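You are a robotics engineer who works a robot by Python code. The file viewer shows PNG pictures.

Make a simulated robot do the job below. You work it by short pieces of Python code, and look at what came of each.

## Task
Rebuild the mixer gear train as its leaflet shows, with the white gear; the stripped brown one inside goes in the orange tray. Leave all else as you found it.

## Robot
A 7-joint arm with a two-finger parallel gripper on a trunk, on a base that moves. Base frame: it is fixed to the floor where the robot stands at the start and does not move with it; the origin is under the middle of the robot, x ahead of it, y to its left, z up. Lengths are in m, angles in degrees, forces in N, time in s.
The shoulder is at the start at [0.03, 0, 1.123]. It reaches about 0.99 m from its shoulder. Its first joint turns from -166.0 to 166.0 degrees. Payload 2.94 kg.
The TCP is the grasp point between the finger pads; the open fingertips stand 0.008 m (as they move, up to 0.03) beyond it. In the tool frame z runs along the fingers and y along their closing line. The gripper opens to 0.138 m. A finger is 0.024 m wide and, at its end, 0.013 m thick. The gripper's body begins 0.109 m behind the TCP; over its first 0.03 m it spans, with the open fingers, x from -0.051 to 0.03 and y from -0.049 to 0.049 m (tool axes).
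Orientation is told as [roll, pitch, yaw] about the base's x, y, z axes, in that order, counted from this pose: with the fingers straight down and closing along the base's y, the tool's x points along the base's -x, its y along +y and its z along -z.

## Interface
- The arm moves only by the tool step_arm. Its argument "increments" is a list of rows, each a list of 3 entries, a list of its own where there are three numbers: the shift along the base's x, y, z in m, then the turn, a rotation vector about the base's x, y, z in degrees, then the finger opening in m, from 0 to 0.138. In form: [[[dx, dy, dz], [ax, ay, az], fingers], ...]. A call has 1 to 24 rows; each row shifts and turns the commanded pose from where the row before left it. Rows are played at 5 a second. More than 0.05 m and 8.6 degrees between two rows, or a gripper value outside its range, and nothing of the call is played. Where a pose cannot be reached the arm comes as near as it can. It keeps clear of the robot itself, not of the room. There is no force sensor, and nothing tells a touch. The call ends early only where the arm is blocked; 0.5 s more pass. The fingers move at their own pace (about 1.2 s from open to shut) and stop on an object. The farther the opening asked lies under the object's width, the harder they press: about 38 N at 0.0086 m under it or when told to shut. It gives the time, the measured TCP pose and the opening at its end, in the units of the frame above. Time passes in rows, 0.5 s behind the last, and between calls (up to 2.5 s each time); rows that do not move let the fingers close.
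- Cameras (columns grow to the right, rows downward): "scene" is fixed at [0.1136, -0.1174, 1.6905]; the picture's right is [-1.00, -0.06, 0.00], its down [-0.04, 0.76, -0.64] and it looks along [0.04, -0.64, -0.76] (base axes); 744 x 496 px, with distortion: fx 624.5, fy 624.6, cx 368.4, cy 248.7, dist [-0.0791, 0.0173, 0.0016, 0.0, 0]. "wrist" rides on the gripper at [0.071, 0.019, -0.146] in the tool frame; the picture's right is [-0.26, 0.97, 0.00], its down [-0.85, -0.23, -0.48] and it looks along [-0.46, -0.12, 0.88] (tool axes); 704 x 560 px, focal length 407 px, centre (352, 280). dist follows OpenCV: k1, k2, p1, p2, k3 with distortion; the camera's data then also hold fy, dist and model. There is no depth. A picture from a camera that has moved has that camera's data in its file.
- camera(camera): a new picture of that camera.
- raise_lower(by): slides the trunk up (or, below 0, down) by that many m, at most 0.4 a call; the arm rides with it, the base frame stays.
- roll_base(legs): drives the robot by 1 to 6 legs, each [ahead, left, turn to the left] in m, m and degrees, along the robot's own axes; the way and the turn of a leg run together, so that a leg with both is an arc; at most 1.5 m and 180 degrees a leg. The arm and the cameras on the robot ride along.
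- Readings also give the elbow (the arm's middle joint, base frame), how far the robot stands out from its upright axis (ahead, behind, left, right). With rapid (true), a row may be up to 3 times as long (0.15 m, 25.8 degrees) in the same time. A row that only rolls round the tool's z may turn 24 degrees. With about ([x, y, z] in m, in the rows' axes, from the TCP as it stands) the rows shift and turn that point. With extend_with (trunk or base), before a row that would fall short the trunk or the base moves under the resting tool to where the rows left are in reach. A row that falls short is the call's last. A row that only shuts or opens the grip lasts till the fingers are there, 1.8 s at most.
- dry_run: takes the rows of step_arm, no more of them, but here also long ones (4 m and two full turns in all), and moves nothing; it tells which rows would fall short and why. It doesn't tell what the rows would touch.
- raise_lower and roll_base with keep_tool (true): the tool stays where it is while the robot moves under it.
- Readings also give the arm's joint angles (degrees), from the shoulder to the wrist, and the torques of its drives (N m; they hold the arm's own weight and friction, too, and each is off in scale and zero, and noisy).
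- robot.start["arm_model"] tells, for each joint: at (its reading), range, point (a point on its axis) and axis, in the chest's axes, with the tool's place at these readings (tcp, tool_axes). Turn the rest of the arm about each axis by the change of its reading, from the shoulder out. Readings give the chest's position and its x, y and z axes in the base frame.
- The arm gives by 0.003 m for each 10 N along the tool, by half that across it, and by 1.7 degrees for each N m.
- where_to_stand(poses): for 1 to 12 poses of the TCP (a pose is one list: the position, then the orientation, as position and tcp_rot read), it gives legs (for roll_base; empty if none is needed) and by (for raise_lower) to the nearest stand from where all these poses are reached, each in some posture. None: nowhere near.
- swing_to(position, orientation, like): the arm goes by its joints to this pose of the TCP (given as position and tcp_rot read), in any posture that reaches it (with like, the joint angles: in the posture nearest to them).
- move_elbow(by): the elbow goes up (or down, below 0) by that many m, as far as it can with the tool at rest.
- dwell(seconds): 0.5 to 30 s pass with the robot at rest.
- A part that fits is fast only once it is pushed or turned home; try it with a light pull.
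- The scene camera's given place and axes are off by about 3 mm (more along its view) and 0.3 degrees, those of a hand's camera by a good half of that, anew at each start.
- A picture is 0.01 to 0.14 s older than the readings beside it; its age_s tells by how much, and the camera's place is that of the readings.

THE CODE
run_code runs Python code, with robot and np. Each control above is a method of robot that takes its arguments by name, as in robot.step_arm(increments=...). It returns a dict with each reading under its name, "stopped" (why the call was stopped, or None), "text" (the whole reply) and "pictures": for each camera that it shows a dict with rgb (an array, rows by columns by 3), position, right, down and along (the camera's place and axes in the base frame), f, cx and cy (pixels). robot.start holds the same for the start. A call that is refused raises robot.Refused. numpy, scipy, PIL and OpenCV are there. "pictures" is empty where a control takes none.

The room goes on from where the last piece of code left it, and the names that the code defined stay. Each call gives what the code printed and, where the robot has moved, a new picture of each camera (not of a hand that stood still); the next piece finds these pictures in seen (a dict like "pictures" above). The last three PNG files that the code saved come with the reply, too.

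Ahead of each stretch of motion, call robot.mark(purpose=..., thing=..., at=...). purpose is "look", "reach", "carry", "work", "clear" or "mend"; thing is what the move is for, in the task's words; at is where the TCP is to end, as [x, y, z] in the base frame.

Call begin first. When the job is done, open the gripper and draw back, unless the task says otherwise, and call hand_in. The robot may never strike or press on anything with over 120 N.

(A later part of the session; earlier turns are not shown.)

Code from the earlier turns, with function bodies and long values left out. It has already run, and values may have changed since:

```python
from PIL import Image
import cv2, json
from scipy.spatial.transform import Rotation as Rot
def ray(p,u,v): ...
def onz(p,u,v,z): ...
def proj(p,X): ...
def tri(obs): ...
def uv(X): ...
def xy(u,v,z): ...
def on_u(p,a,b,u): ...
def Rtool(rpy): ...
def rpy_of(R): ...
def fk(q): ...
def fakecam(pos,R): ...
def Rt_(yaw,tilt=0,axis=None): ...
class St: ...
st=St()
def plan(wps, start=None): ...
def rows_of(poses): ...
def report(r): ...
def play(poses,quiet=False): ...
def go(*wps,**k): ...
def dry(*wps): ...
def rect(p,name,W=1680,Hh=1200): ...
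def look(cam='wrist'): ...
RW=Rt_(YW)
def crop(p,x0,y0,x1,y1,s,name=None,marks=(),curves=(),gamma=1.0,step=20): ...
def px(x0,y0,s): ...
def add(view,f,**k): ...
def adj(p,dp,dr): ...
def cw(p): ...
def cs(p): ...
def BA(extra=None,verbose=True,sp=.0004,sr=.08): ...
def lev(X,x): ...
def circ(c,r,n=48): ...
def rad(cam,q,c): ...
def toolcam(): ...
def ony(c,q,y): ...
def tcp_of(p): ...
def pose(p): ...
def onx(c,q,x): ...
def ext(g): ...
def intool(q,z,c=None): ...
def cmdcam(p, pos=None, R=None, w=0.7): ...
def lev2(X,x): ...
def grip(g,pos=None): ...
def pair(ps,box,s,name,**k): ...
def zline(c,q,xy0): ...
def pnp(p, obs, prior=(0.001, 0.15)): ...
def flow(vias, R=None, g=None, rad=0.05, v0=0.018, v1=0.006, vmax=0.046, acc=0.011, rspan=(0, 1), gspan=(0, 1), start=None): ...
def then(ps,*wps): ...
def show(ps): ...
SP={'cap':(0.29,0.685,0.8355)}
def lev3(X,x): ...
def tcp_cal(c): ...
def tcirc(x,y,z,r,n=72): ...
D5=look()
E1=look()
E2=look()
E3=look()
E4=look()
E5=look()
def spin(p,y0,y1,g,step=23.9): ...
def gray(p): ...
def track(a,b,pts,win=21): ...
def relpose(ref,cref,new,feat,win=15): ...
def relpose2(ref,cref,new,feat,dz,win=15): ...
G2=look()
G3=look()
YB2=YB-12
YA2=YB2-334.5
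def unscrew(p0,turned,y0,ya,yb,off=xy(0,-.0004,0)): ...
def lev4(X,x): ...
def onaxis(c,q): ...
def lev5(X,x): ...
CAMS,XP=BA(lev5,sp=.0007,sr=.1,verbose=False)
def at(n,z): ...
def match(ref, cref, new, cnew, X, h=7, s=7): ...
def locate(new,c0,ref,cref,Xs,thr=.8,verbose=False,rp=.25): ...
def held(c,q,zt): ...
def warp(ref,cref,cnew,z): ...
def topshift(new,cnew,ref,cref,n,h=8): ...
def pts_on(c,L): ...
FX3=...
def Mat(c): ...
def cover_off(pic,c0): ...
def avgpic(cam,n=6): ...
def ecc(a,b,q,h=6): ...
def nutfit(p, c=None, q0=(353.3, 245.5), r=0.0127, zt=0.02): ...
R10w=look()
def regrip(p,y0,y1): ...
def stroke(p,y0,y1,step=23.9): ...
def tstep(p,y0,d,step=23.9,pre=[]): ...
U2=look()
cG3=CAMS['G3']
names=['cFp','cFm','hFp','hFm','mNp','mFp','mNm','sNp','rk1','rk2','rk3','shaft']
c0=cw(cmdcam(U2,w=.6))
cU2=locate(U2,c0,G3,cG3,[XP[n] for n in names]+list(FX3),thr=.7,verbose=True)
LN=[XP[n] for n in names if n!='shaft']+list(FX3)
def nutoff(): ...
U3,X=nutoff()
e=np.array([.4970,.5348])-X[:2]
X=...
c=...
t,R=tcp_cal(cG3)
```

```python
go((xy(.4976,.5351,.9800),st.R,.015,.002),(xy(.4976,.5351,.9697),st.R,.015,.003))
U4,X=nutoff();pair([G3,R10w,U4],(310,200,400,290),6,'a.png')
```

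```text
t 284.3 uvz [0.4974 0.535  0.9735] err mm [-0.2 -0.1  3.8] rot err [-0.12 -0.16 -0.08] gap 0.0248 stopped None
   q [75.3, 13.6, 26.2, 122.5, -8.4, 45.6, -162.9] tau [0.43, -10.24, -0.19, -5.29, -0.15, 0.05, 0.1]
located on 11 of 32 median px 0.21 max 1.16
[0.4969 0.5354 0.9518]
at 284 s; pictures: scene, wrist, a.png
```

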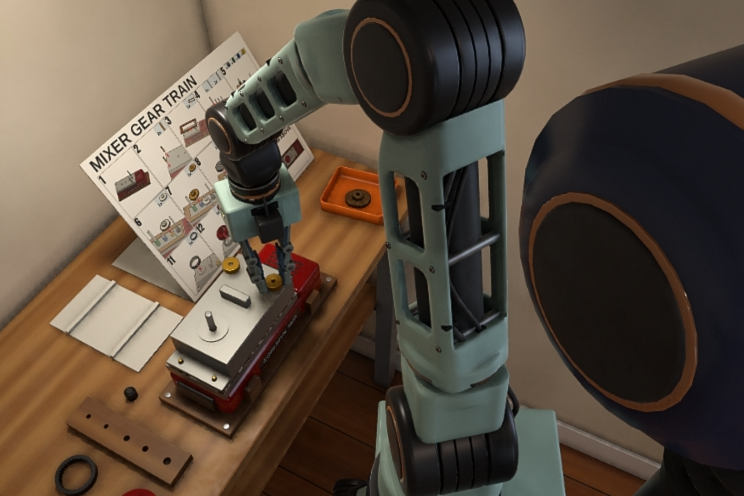

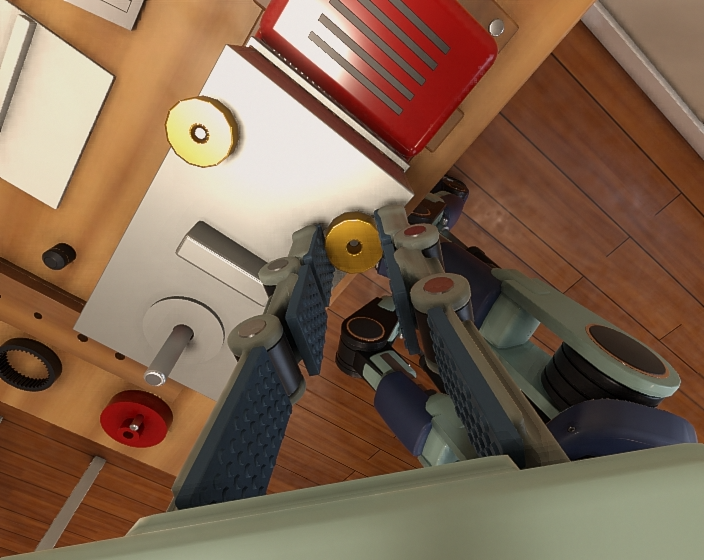

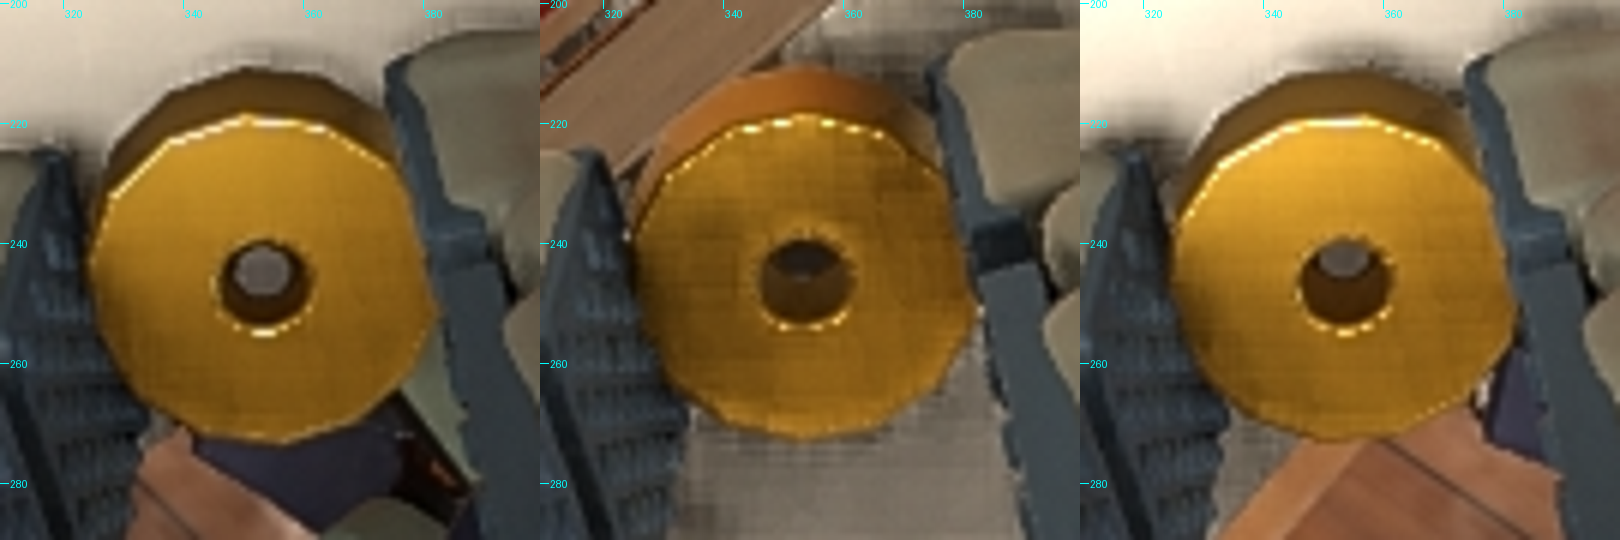

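```python
robot.mark(purpose='work',thing='near thumb nut',at=xy(.4970,.5348,.968).tolist())
V1b=stroke(xy(.4972,.5348,.9695),YB2,YA2);TN=YB2-YA2
assert st.last['stopped'] is None
V2a=regrip(xy(.4972,.5350,.9694),YA2,YB2);V2b=stroke(xy(.4971,.5348,.9680),YB2,YA2);TN+=YB2-YA2
pair([U4,V1b,V2a,V2b,G3],(338,230,370,262),10,'a.png')
```

```text
t 287.8 uvz [0.4979 0.5354 0.9719] err mm [0.7 0.6 2.4] rot err [ 0.1  -0.02 -0.28] gap 0.0248 stopped None
   q [31.0, 13.2, -23.0, 122.9, 7.4, 45.0, 156.9] tau [0.92, -12.15, -2.4, -5.64, -0.54, 0.28, 0.12]
regrip [0.4967 0.5346 0.9708] 0.0269 0.1
t 295.7 uvz [0.4969 0.5339 0.9681] err mm [-0.2 -0.9  0.1] rot err [ 0.04  0.2  -0.28] gap 0.0269 stopped None
   q [31.7, 13.4, -22.2, 122.9, 7.4, 44.9, 156.9] tau [0.08, -12.54, -0.43, -5.48, 0.65, 1.06, 0.06]
at 296 s; pictures: scene, wrist, a.png
```

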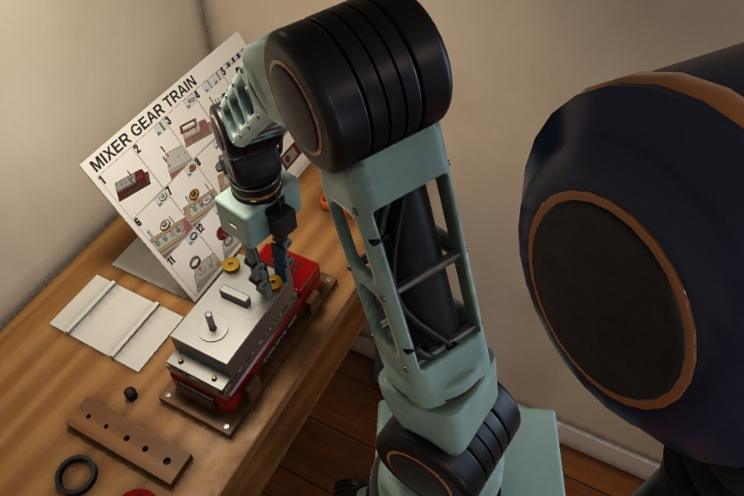

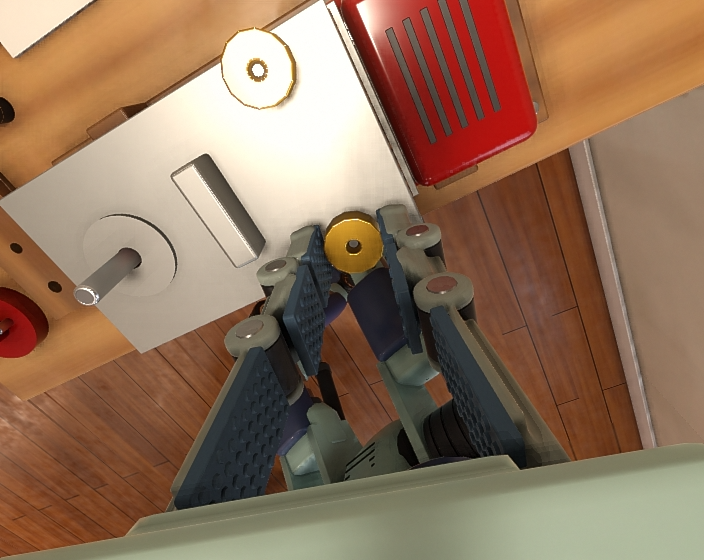

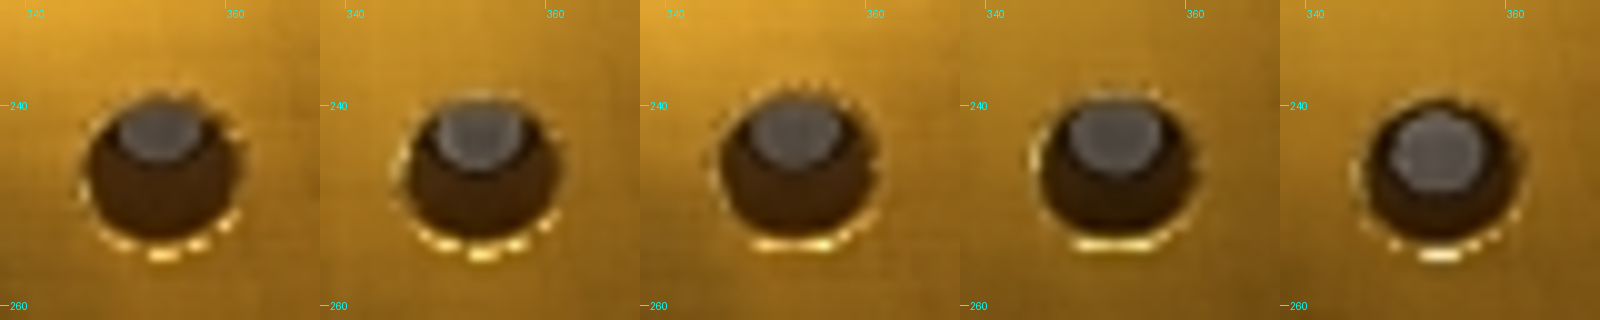

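```python
V3a=regrip(xy(.4972,.5350,.9685),YA2,YB2);V3b=stroke(xy(.4971,.5348,.9672),YB2,YA2);TN+=YB2-YA2
assert st.last['stopped'] is None and st.last['joint torques'][6]<.3
V4a=regrip(xy(.4972,.5350,.9676),YA2,YB2);V4b=stroke(xy(.4971,.5348,.9665),YB2,YA2);TN+=YB2-YA2
pair([V2b,V3b,V4b,G3,G2],(338,230,370,262),10,'a.png');print(TN)
```

```text
regrip [0.4964 0.534  0.9704] 0.0255 0.07
t 303.7 uvz [0.4969 0.5341 0.9686] err mm [-0.2 -0.7  1.4] rot err [-0.02 -0.1  -0.28] gap 0.0251 stopped None
   q [29.1, 13.8, -25.1, 122.8, 8.2, 45.1, 156.1] tau [0.44, -10.99, -1.24, -5.76, 0.14, 0.17, 0.11]
regrip [0.4969 0.5347 0.9686] 0.0267 0.09
t 311.7 uvz [0.4958 0.5345 0.9688] err mm [-1.3 -0.3  2.3] rot err [ 0.    0.   -0.18] gap 0.0267 stopped None
   q [30.5, 13.7, -23.4, 123.0, 7.5, 44.6, 156.8] tau [0.66, -12.65, -1.19, -6.57, -0.06, -0.22, 0.08]
1338.0
at 312 s; pictures: scene, wrist, a.png
```

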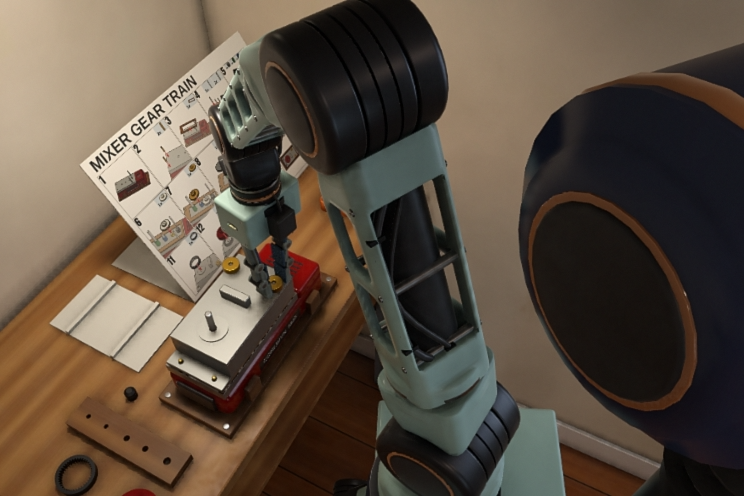

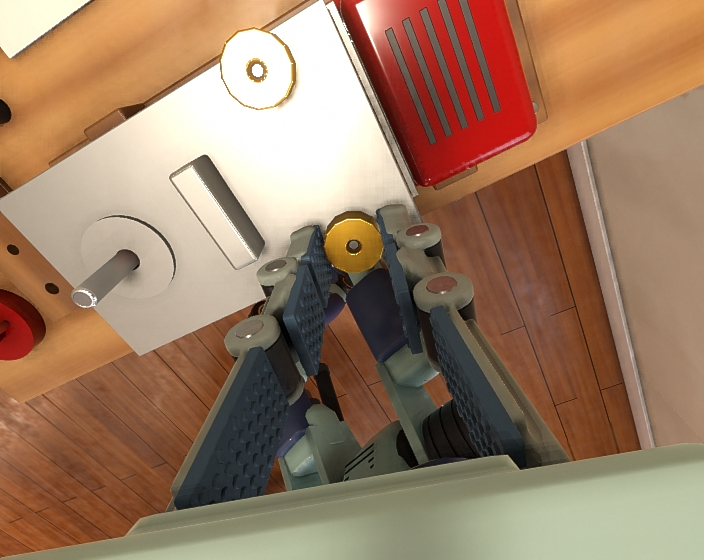

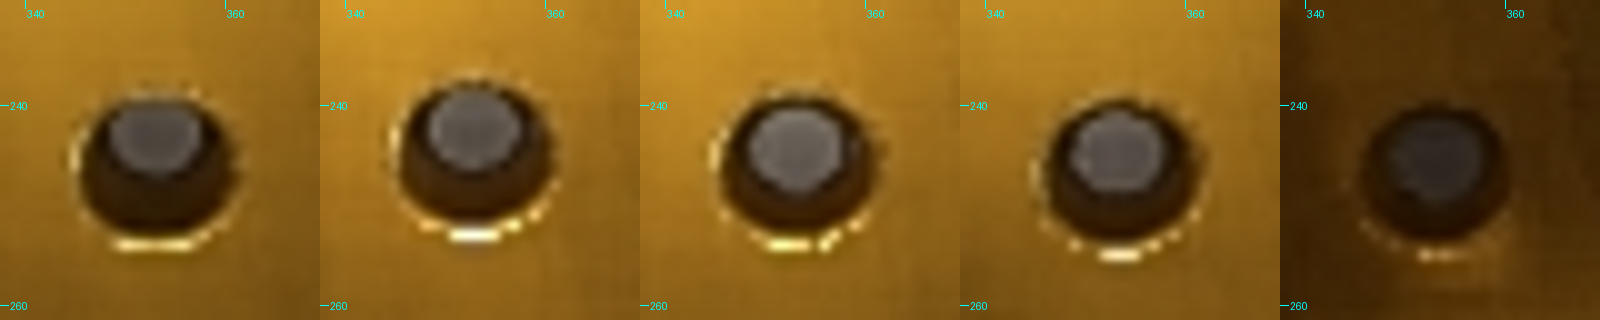

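```python
Y5=YA2+13*23.9
V5a=regrip(xy(.4971,.5349,.9668),YA2,Y5)
p_=xy(.4971,.5348,.9660);y_=Y5
y_,tq,e=tstep(p_,y_,131,pre=[(p_,st.R,.015)]);TN+=131
n=0
while tq<.33 and n<3:
    y_,tq,e=tstep(p_,y_,30,15);TN+=30;n+=1
V5b=look();pair([G2,V5a,V5b],(310,200,400,290),6,'a.png',gamma=.7);print(TN)
```

```text
regrip [0.4958 0.5345 0.9688] 0.0267 0.07
yaw -35.6 err 0.02 tau7 0.18 gap 0.0247 z 0.9672 None
yaw -65.6 err 0.92 tau7 0.53 gap 0.0261 z 0.9683 None
1499.0
at 319 s; pictures: scene, wrist, a.png
```

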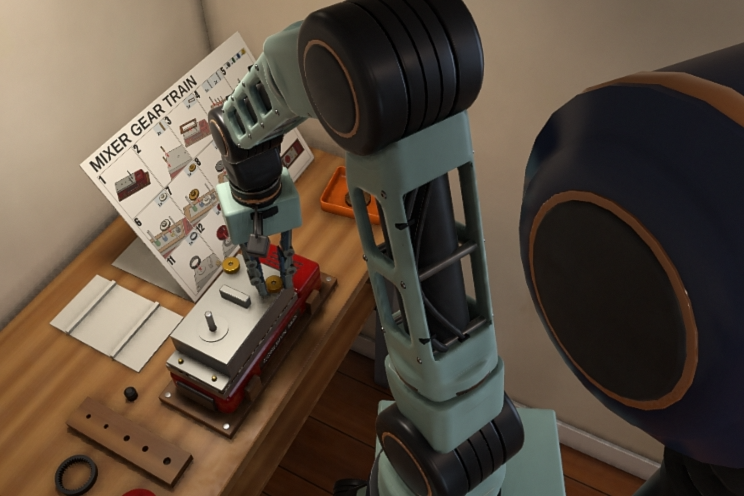

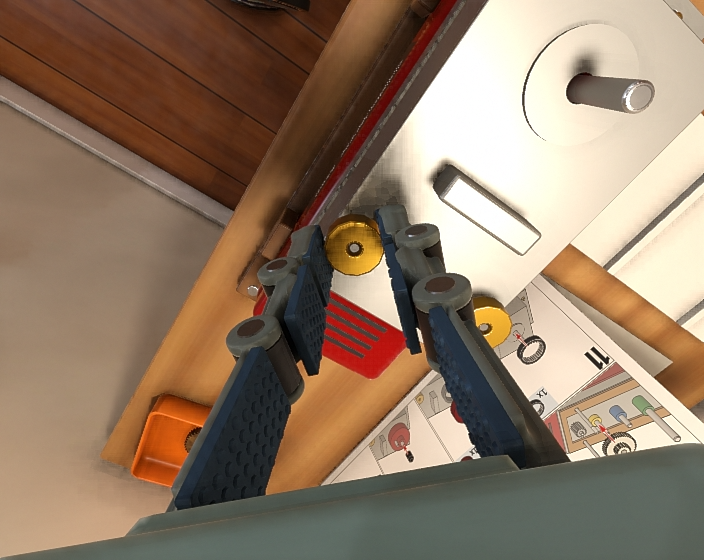

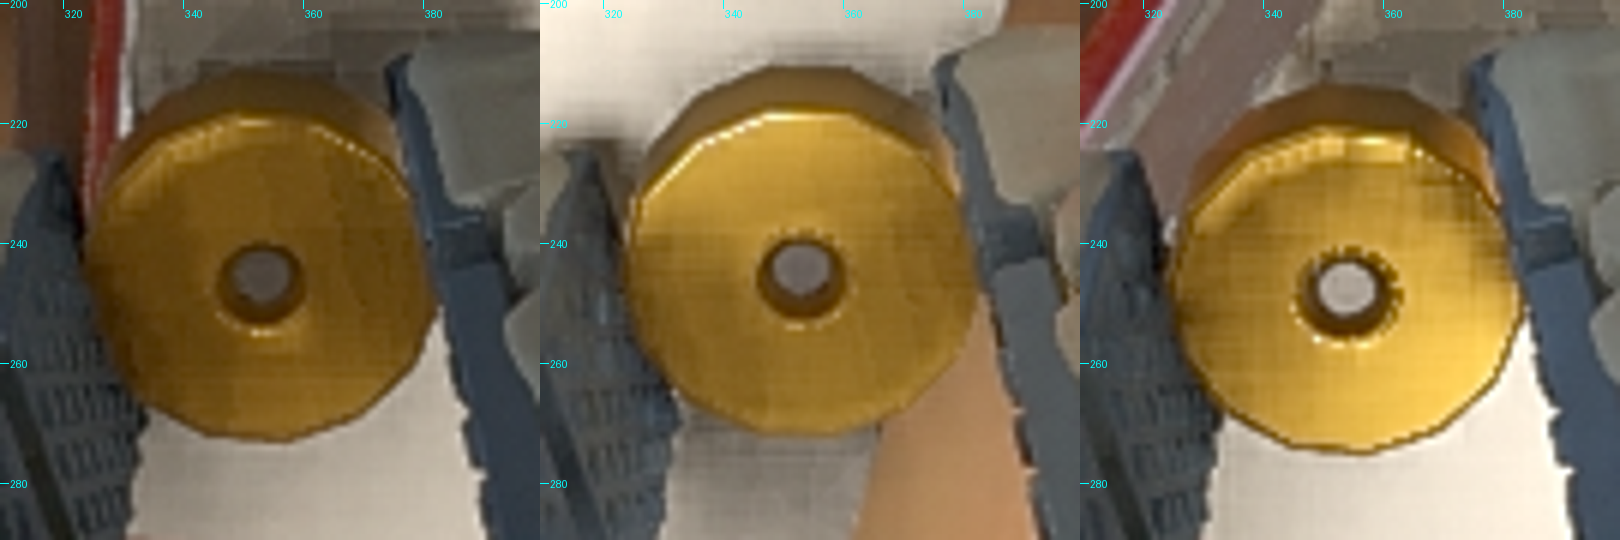

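```python
go((xy(.4971,.5348,.9712),st.R,.015,.003))
assert st.last['position'][2]<.9700
robot.mark(purpose='clear',thing='near thumb nut',at=xy(.4971,.5348,.99).tolist())
play([(st.p,st.R,.04)],quiet=True)
robot.mark(purpose='reach',thing='black ring gear',at=xy(*SP['ring']).tolist())
ps=flow([(.4971,.5348,1.03),(.15,.67,1.02),(.15,.67,.8305)],R=RW,g=.073,rad=[.03,.08],rspan=(.05,.88),gspan=(.1,.6),v0=.010)
print(len(ps));play(ps)
X1=look();pair([E5,X1],(250,150,460,340),4,'a.png')
for n in ['E1','E2','E3','E4','E5','D1','D2','D3','D4','D5']:
    t,R=tcp_of(globals()[n]);print(n,uv(t),rpy_of(R))
```

```text
t 319.4 uvz [0.4966 0.5334 0.9683] err mm [-0.5 -1.4 -2.9] rot err [0.07 0.07 0.52] gap 0.0261 stopped None
   q [49.8, 12.5, -2.2, 123.2, 0.8, 44.2, 12.5] tau [0.95, -19.55, -1.33, -10.96, 0.33, -0.36, 0.41]
22
t 325.0 uvz [0.1502 0.6691 0.8326] err mm [ 0.2 -0.9  2.1] rot err [-0.2  -0.2  -0.18] gap 0.0733 stopped None
   q [22.0, 44.8, 23.6, 101.7, -26.6, 39.2, -49.6] tau [0.19, -20.73, 1.95, -5.01, 0.03, -0.17, 0.09]
E1 [0.3922 0.5736 0.9619] [ 0.0286  0.1462 66.2833]
E2 [0.3929 0.5744 0.9621] [-0.1453  0.0769 66.3651]
E3 [0.3945 0.5725 1.0172] [-0.0781  0.1817 66.3153]
E4 [0.1499 0.6717 0.8302] [-0.117   0.0906 66.4099]
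E5 [0.1499 0.6718 0.8302] [-0.1337  0.0962 66.4096]
D1 [0.3915 0.5734 0.9638] [-0.1191  0.0274 66.3428]
D2 [0.3935 0.5733 0.9639] [-0.1603 -0.0039 66.3609]
D3 [0.3933 0.5741 1.0169] [-0.1726  0.1329 66.195 ]
D4 [0.1511 0.5547 0.8313] [-0.0515  0.0573 66.2456]
D5 [0.15   0.5549 0.8306] [-0.2128 -0.0195 66.2131]
at 325 s; pictures: scene, wrist, a.png
```

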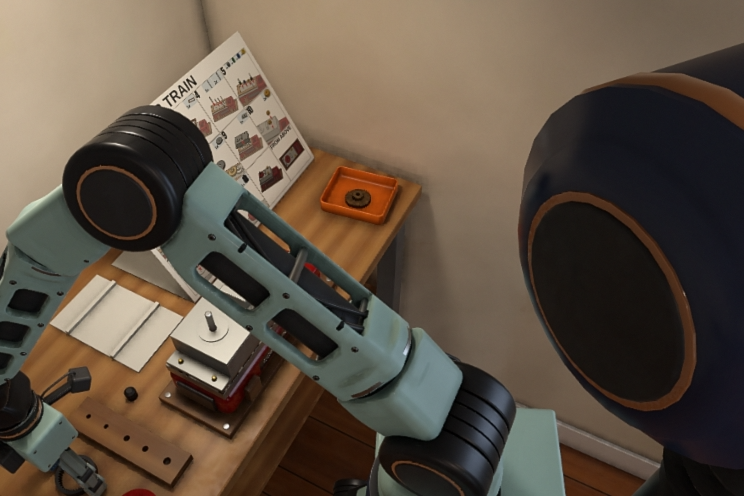

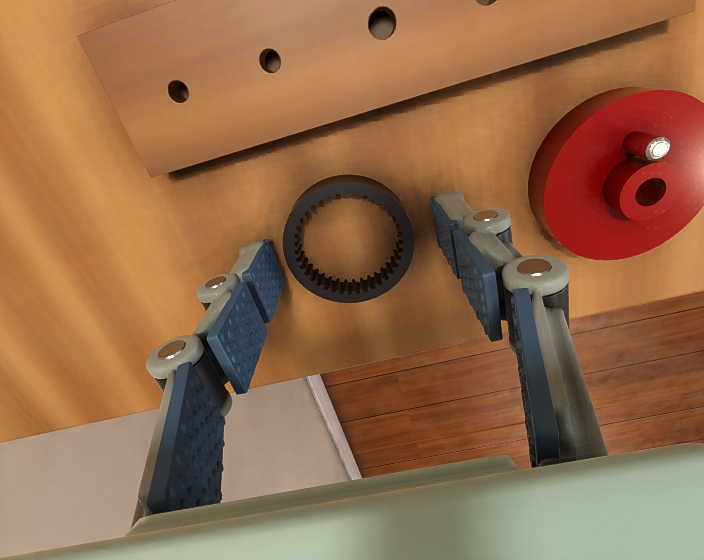

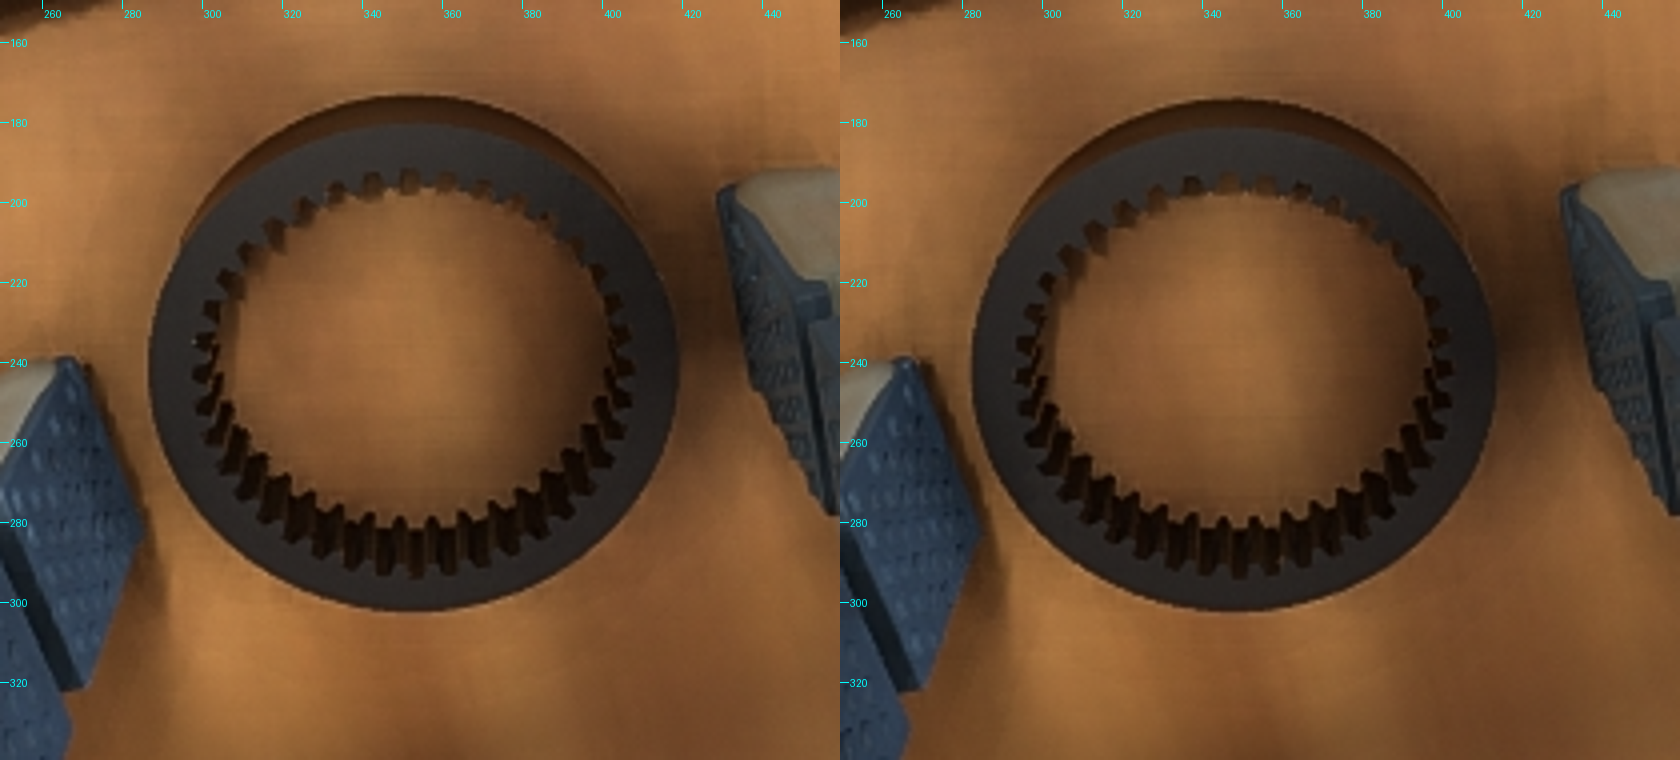

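```python
d=intool((348.6,241.3),.0207)-intool((352.9,240.8),.019);dw=st.R@d;print(d,uv(dw))
p_=st.p+dw*np.array([.85,.85,.8])
play([(p_,st.R,.073),(p_,st.R,.048)])
X2=look();pair([E2,E4,X2],(270,160,440,320),3,'a.png')
Image.fromarray(np.hstack([E1['rgb'],E3['rgb']])).save('b.png')
```

```text
[-0.0004 -0.0021  0.0017] [-0.0004  0.0021 -0.0017]
t 326.5 uvz [0.149  0.6709 0.8308] err mm [-0.6 -0.9  1.7] rot err [-0.2  -0.2  -0.18] gap 0.0564 stopped None
   q [21.8, 45.2, 23.5, 101.2, -26.6, 39.4, -49.6] tau [0.72, -20.46, 2.29, -5.21, 0.14, -0.24, 0.09]
at 327 s; pictures: scene, wrist, a.png, b.png
```

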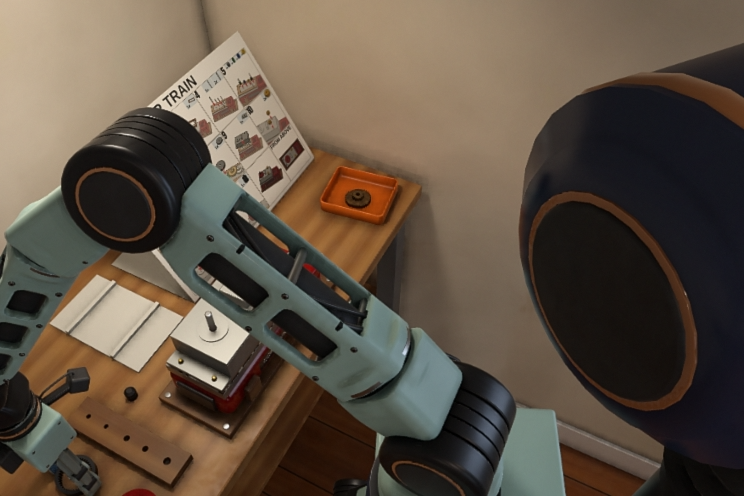

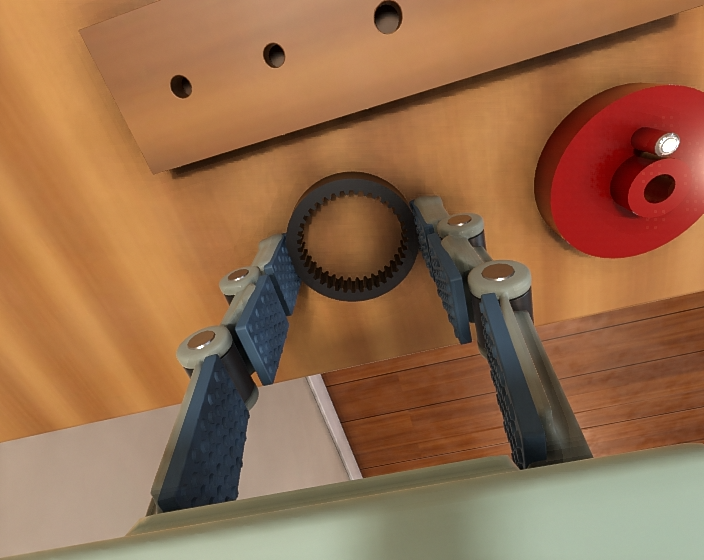

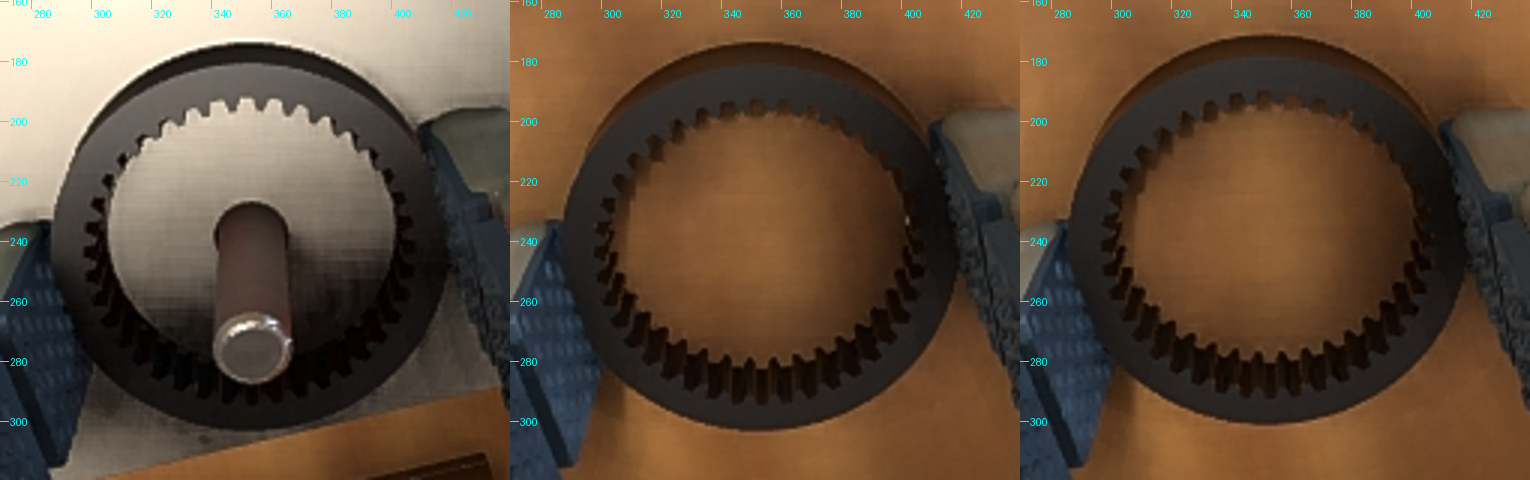

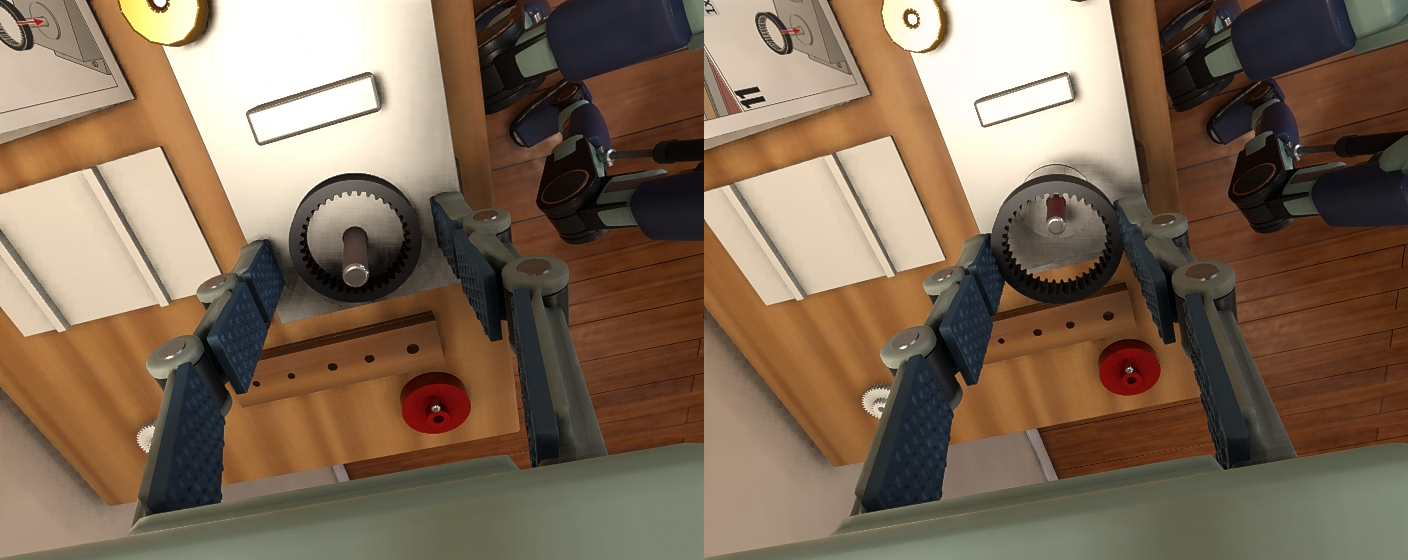

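```python
robot.mark(purpose='carry',thing='black ring gear',at=xy(.3929,.5728,.9615).tolist())
q=uv(st.p)
ps=flow([(q[0],q[1],1.03),(.3929,.5728,1.03),(.3929,.5728,.9670)],rad=[.09,.022],v0=.012,v1=.005)
print(len(ps));play(ps)
X3=look();pair([E2,X3],(270,160,440,320),5,'a.png')
```

```text
15
t 329.9 uvz [0.3924 0.5728 0.9665] err mm [-0.5 -0.  -0.5] rot err [-0.2  -0.2  -0.18] gap 0.0564 stopped None
   q [57.7, 14.4, 25.2, 122.5, -8.8, 44.9, -93.0] tau [1.18, -13.82, 0.55, -6.42, 0.22, -0.14, 0.03]
at 330 s; pictures: scene, wrist, a.png
```

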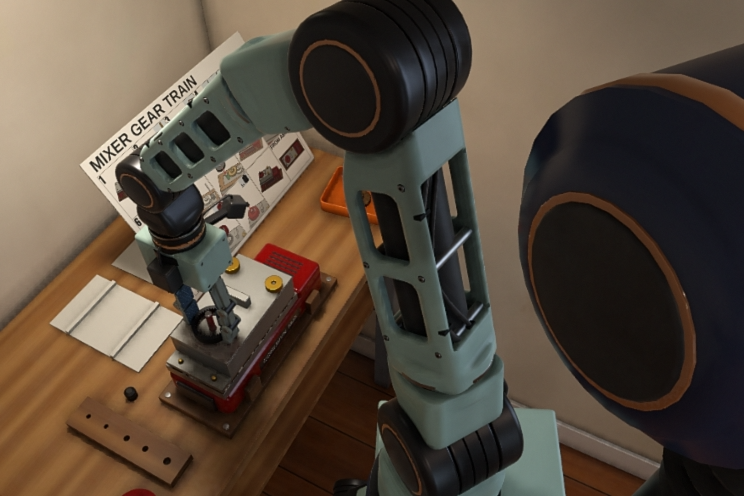

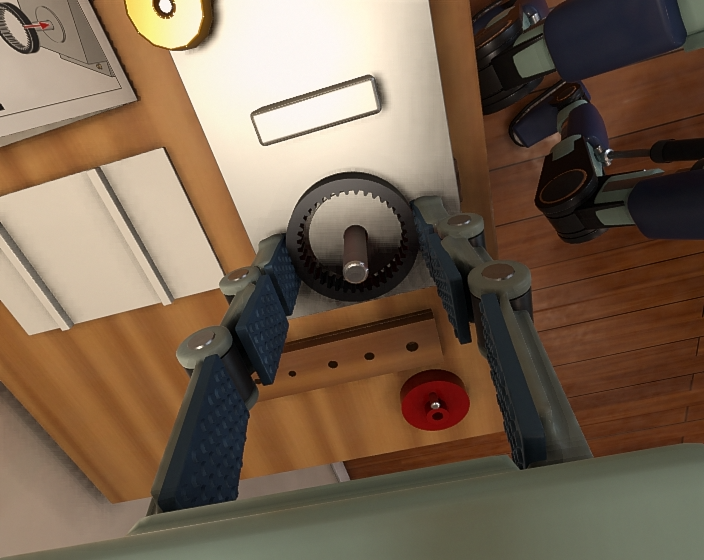

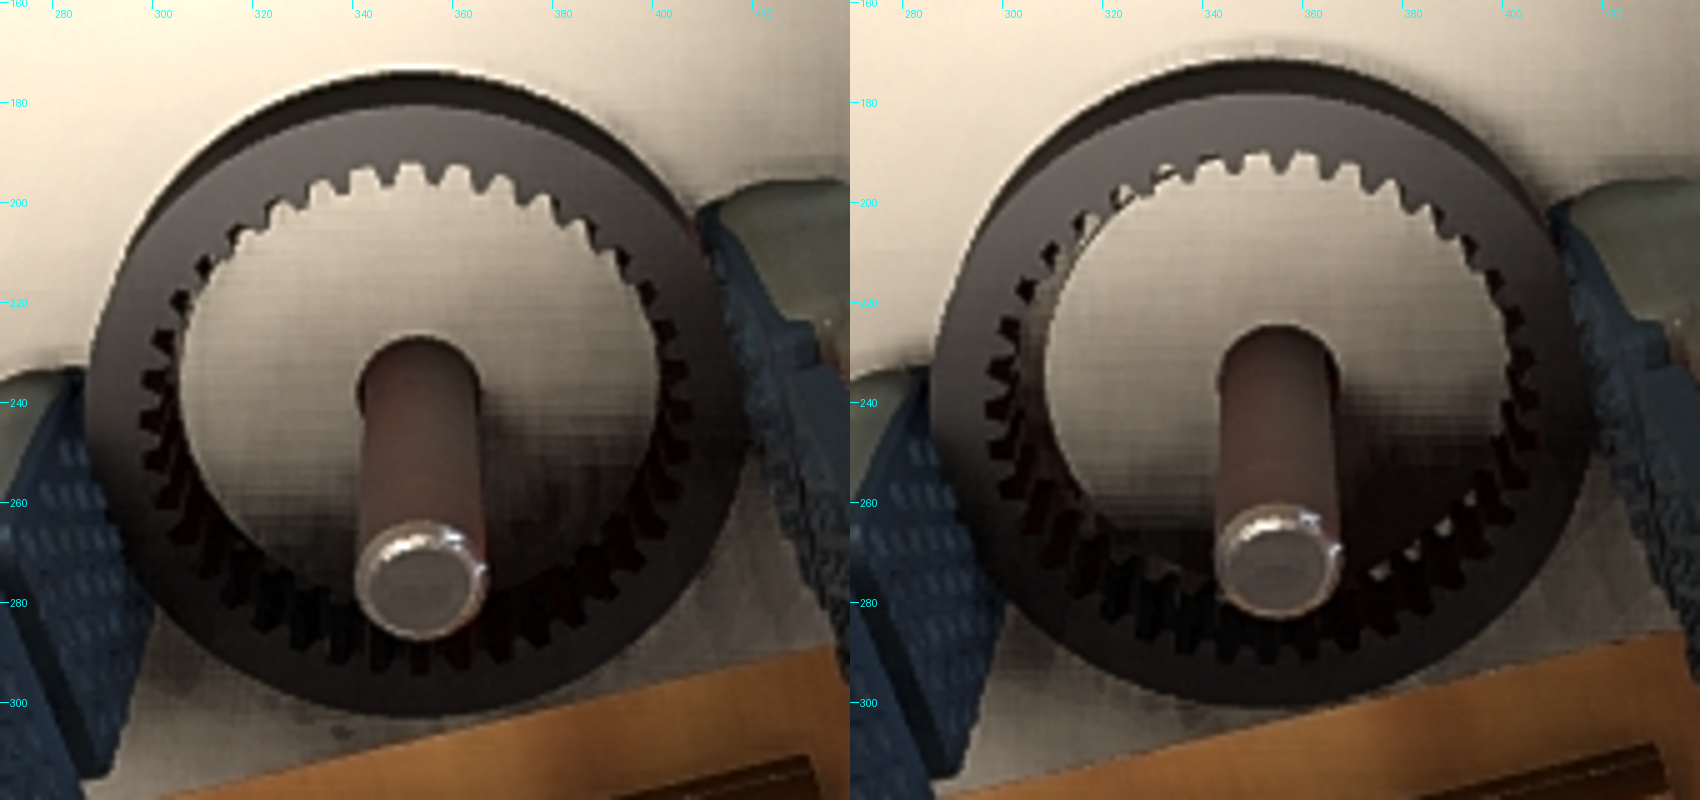

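```python
cE3=CAMS['E3']
FW=[XP[n] for n in ('hFp','hNp','hNm','hFm','mNp','mNm','rk1','rk2','rk3','rk4','rk5','rkT','rib','nutF','mFp')]
cE2=locate(E2,cw(E2),E3,cE3,FW,thr=.7);print(uv(tcp_cal(cE2)[0]))
def shift2(a,b,box,mask=None):
    x0,y0,x1,y1=box;A=gray(a).astype(np.float32);B=gray(b).astype(np.float32)
    W=np.float32([[1,0,x0],[0,1,y0]]);cc,W=cv2.findTransformECC(A[y0:y1,x0:x1],B,W,cv2.MOTION_TRANSLATION,(3,200,1e-6),None,3)
    return np.round([W[0,2]-x0,W[1,2]-y0],2),round(cc,3)
print('ring',[shift2(E2,X3,b) for b in ((325,168,380,200),(290,190,320,225),(385,190,412,215),(300,285,340,306),(370,280,405,304))])
def ringoff(p,qr):
    c=locate(p,cw(cmdcam(p,w=.5)),E2,cE2,FW,thr=.8);t=uv(tcp_cal(c)[0])
    hole=onz(cE2,353.4,231,.9346);m=match(E2,cE2,p,c,hole,h=13,s=5)
    db=1e3*uv(onz(c,*m[0],.9346)-hole)
    dr=1e3*uv(held(c,qr,.019)-held(cE2,(352.9,241.5),.019))
    print('tcp',t,'boss moved',db.round(2),m[1],'ring from old seat',dr.round(2),'ring-boss',(dr-db).round(2));return c,dr-db
cX3,e=ringoff(X3,(352.4,239.3))
```

```text
located on 11 of 15 median px 0.08 max 0.33
[0.3928 0.5737 0.9621]
ring [(array([-0.44, -2.73], dtype=float32), 0.986), (array([-0.34, -2.7 ], dtype=float32), 0.975), (array([-0.44, -3.27], dtype=float32), 0.955), (array([-0.5 , -2.03], dtype=float32), 0.989), (array([ 0.1 , -3.02], dtype=float32), 0.984)]
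located on 13 of 15 median px 0.11 max 2.62
tcp [0.3937 0.5744 0.9668] boss moved [-0.06 -0.02  0.  ] 0.9876252 ring from old seat [1.9  0.63 4.78] ring-boss [1.97 0.65 4.78]
at 330 s; pictures: none, as the robot has not moved
```

```python
go((xy(.3911,.5722,.9655),st.R,.048,.002))
X4=look();cX4,e=ringoff(X4,(352.5,238.9))
if np.hypot(*e[:2])<.55:
    q=uv(st.p);go((xy(q[0]-e[0]*.0007,q[1]-e[1]*.0007,.9590),st.R,.048,.0025));X5=look();cX5,e=ringoff(X5,(352.5,238.9));pair([E2,X5],(270,160,440,320),5,'a.png')
```

```text
t 330.8 uvz [0.391  0.5729 0.9667] err mm [-0.1  0.7  1.2] rot err [-0.2  -0.2  -0.18] gap 0.0564 stopped None
   q [57.4, 14.3, 25.3, 122.9, -8.8, 44.5, -92.6] tau [0.8, -12.97, 0.43, -6.84, 0.18, 0.05, 0.0]
located on 12 of 15 median px 0.07 max 0.27
tcp [0.3908 0.5728 0.9653] boss moved [0.02 0.04 0.  ] 0.987502 ring from old seat [-0.82 -1.04  3.29] ring-boss [-0.84 -1.07  3.29]
at 331 s; pictures: scene, wrist
```

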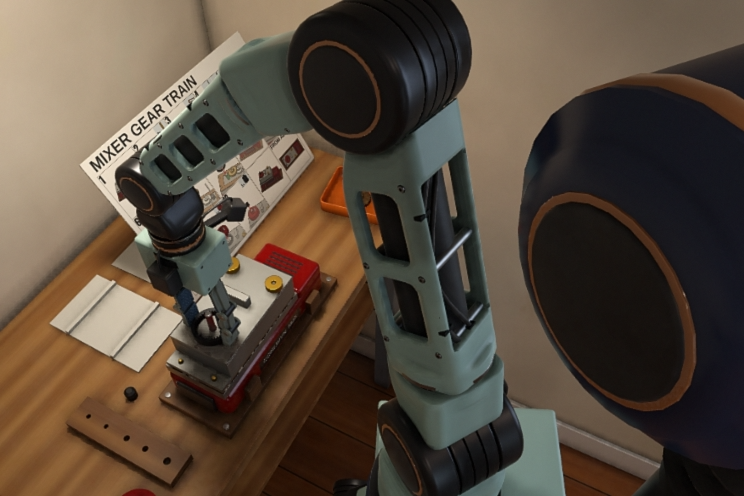

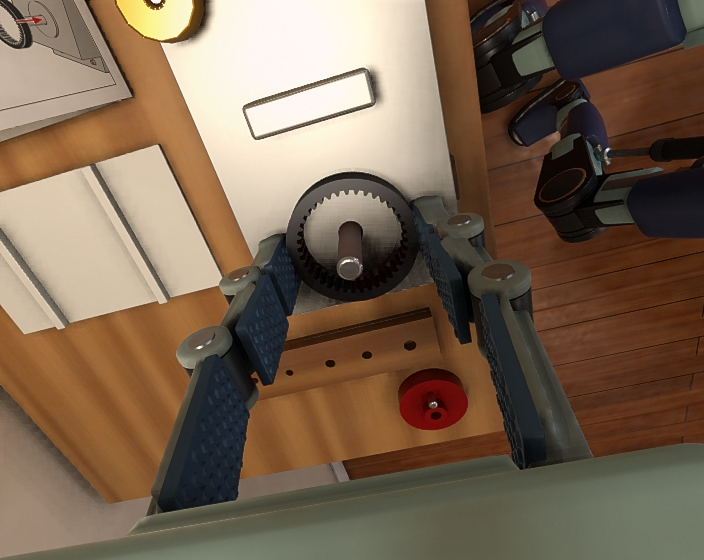

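```python
go((xy(.3915,.5727,.9648),st.R,.048,.002))
X4=look();cX4,e=ringoff(X4,(352.5,238.9))
if np.hypot(*e[:2])<.65:
    q=uv(st.p);go((xy(q[0]-e[0]*.0003,q[1]-e[1]*.0003,.9590),st.R,.048,.0025));X5=look();cX5,e=ringoff(X5,(352.5,238.9));pair([E2,X5],(270,160,440,320),5,'a.png')
```

```text
t 331.1 uvz [0.3915 0.5731 0.967 ] err mm [-0.   0.4  2.2] rot err [-0.2  -0.2  -0.18] gap 0.0564 stopped None
   q [57.4, 14.3, 25.3, 122.9, -8.8, 44.6, -92.6] tau [0.59, -13.12, 0.44, -6.59, 0.1, -0.07, 0.09]
located on 12 of 15 median px 0.08 max 0.63
tcp [0.3912 0.5731 0.9657] boss moved [0.04 0.03 0.  ] 0.9901808 ring from old seat [-0.42 -0.77  3.67] ring-boss [-0.46 -0.8   3.67]
at 331 s; pictures: scene, wrist
```

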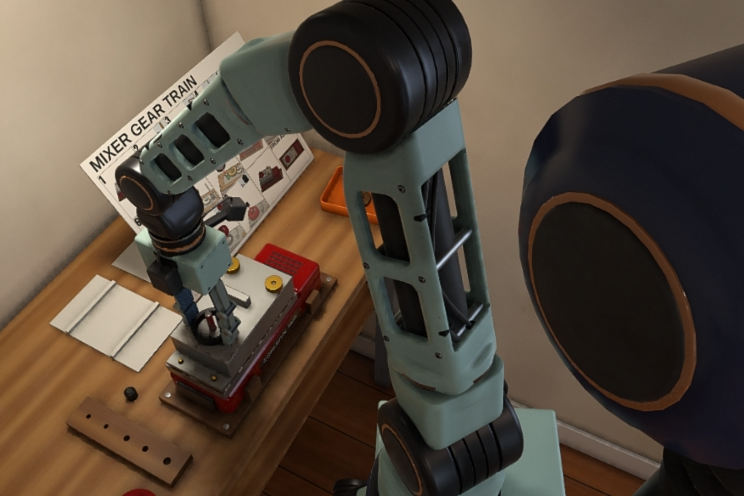

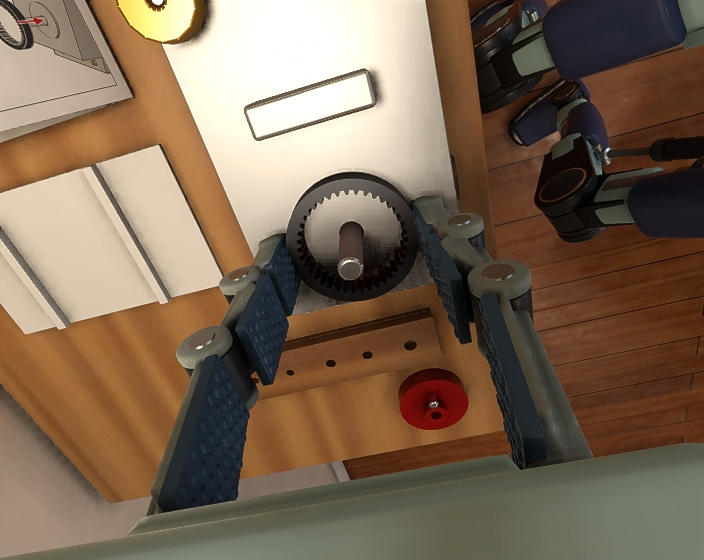

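```python
go((xy(.3918,.5732,.9635),st.R,.048,.002),(xy(.3918,.5732,.9590),st.R,.048,.0025))
X5=look();cX5,e=ringoff(X5,(352.5,238.9));pair([E2,X5],(270,160,440,320),5,'a.png')
```

```text
t 331.9 uvz [0.3918 0.572  0.9622] err mm [ 0.  -1.2  3.2] rot err [-0.2  -0.2  -0.18] gap 0.0564 stopped None
   q [57.2, 14.8, 25.1, 123.0, -9.1, 44.0, -92.3] tau [0.35, -10.15, 0.02, -5.27, 0.02, -0.26, 0.11]
located on 13 of 15 median px 0.08 max 2.17
tcp [0.3912 0.5732 0.9623] boss moved [0.04 0.01 0.  ] 0.9883752 ring from old seat [-0.41 -0.7   0.2 ] ring-boss [-0.45 -0.72  0.2 ]
at 332 s; pictures: scene, wrist, a.png
```

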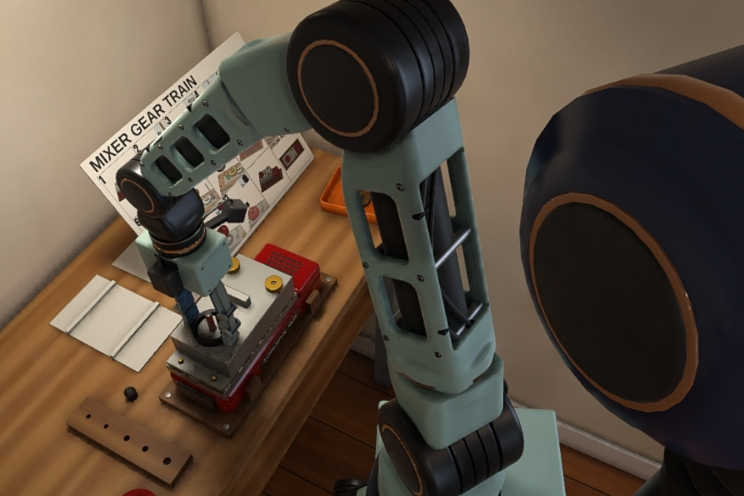

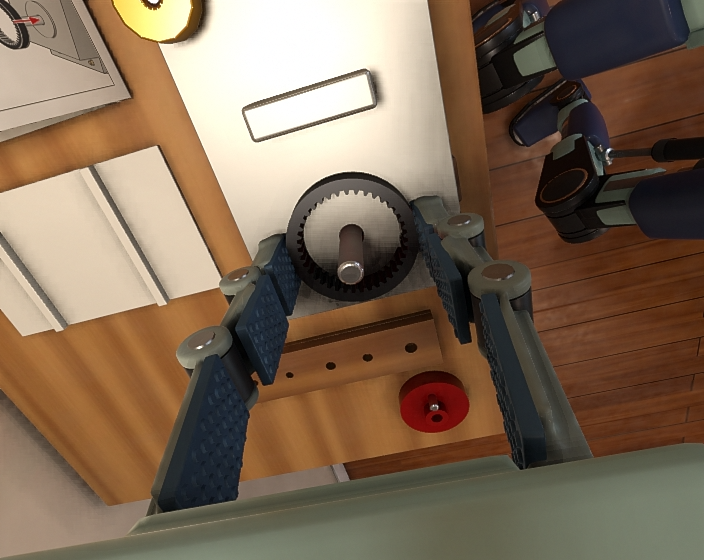

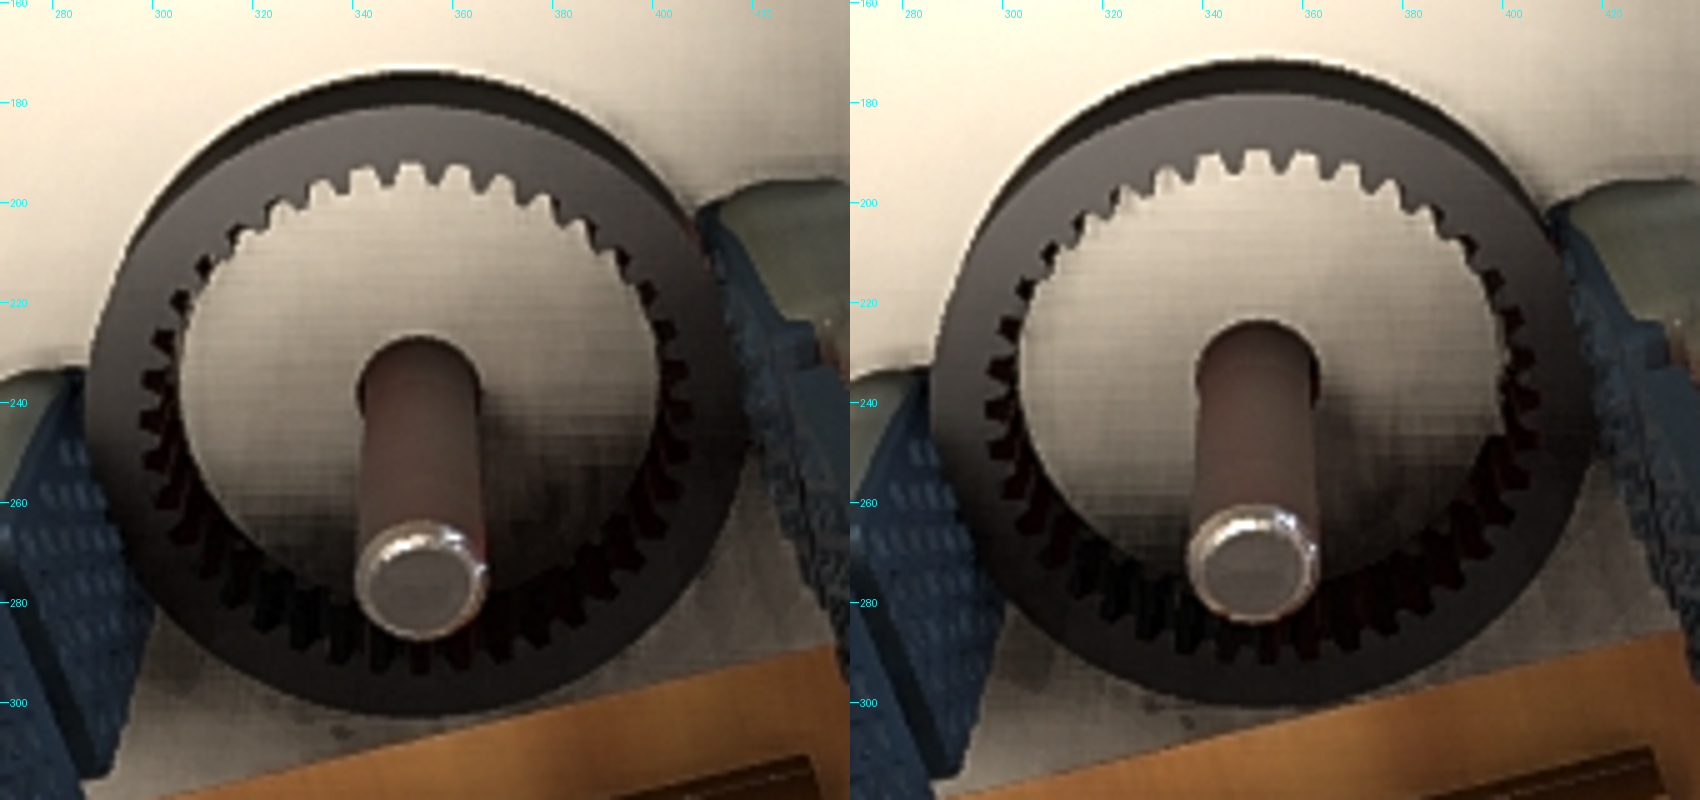

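```python
robot.mark(purpose='clear',thing='black ring gear',at=xy(.392,.5735,.99).tolist())
p_=xy(.3921,.5736,.9612)
play([(p_,st.R,.048),(p_,st.R,.073)],quiet=True)
X6=look()
robot.mark(purpose='reach',thing='red wheel',at=xy(.15,.555,.8303).tolist())
ps=flow([(.3921,.5736,1.015),(.15,.555,1.0),(.15,.555,.8303)],g=.082,rad=[.03,.09],gspan=(.1,.5),v0=.010)
print(len(ps));play(ps)
X7=look();pair([D5,X7],(260,140,460,340),4,'a.png');pair([E1,X6],(270,160,440,320),4,'b.png')
```

```text
13
t 335.6 uvz [0.1504 0.5536 0.8315] err mm [ 0.4 -1.4  1.2] rot err [-0.3   0.1  -0.28] gap 0.0813 stopped None
   q [20.0, 34.9, 24.7, 123.8, -30.9, 27.4, -37.3] tau [0.62, -15.86, 1.48, -4.36, 0.04, 0.02, 0.01]
at 336 s; pictures: scene, wrist, a.png, b.png
```

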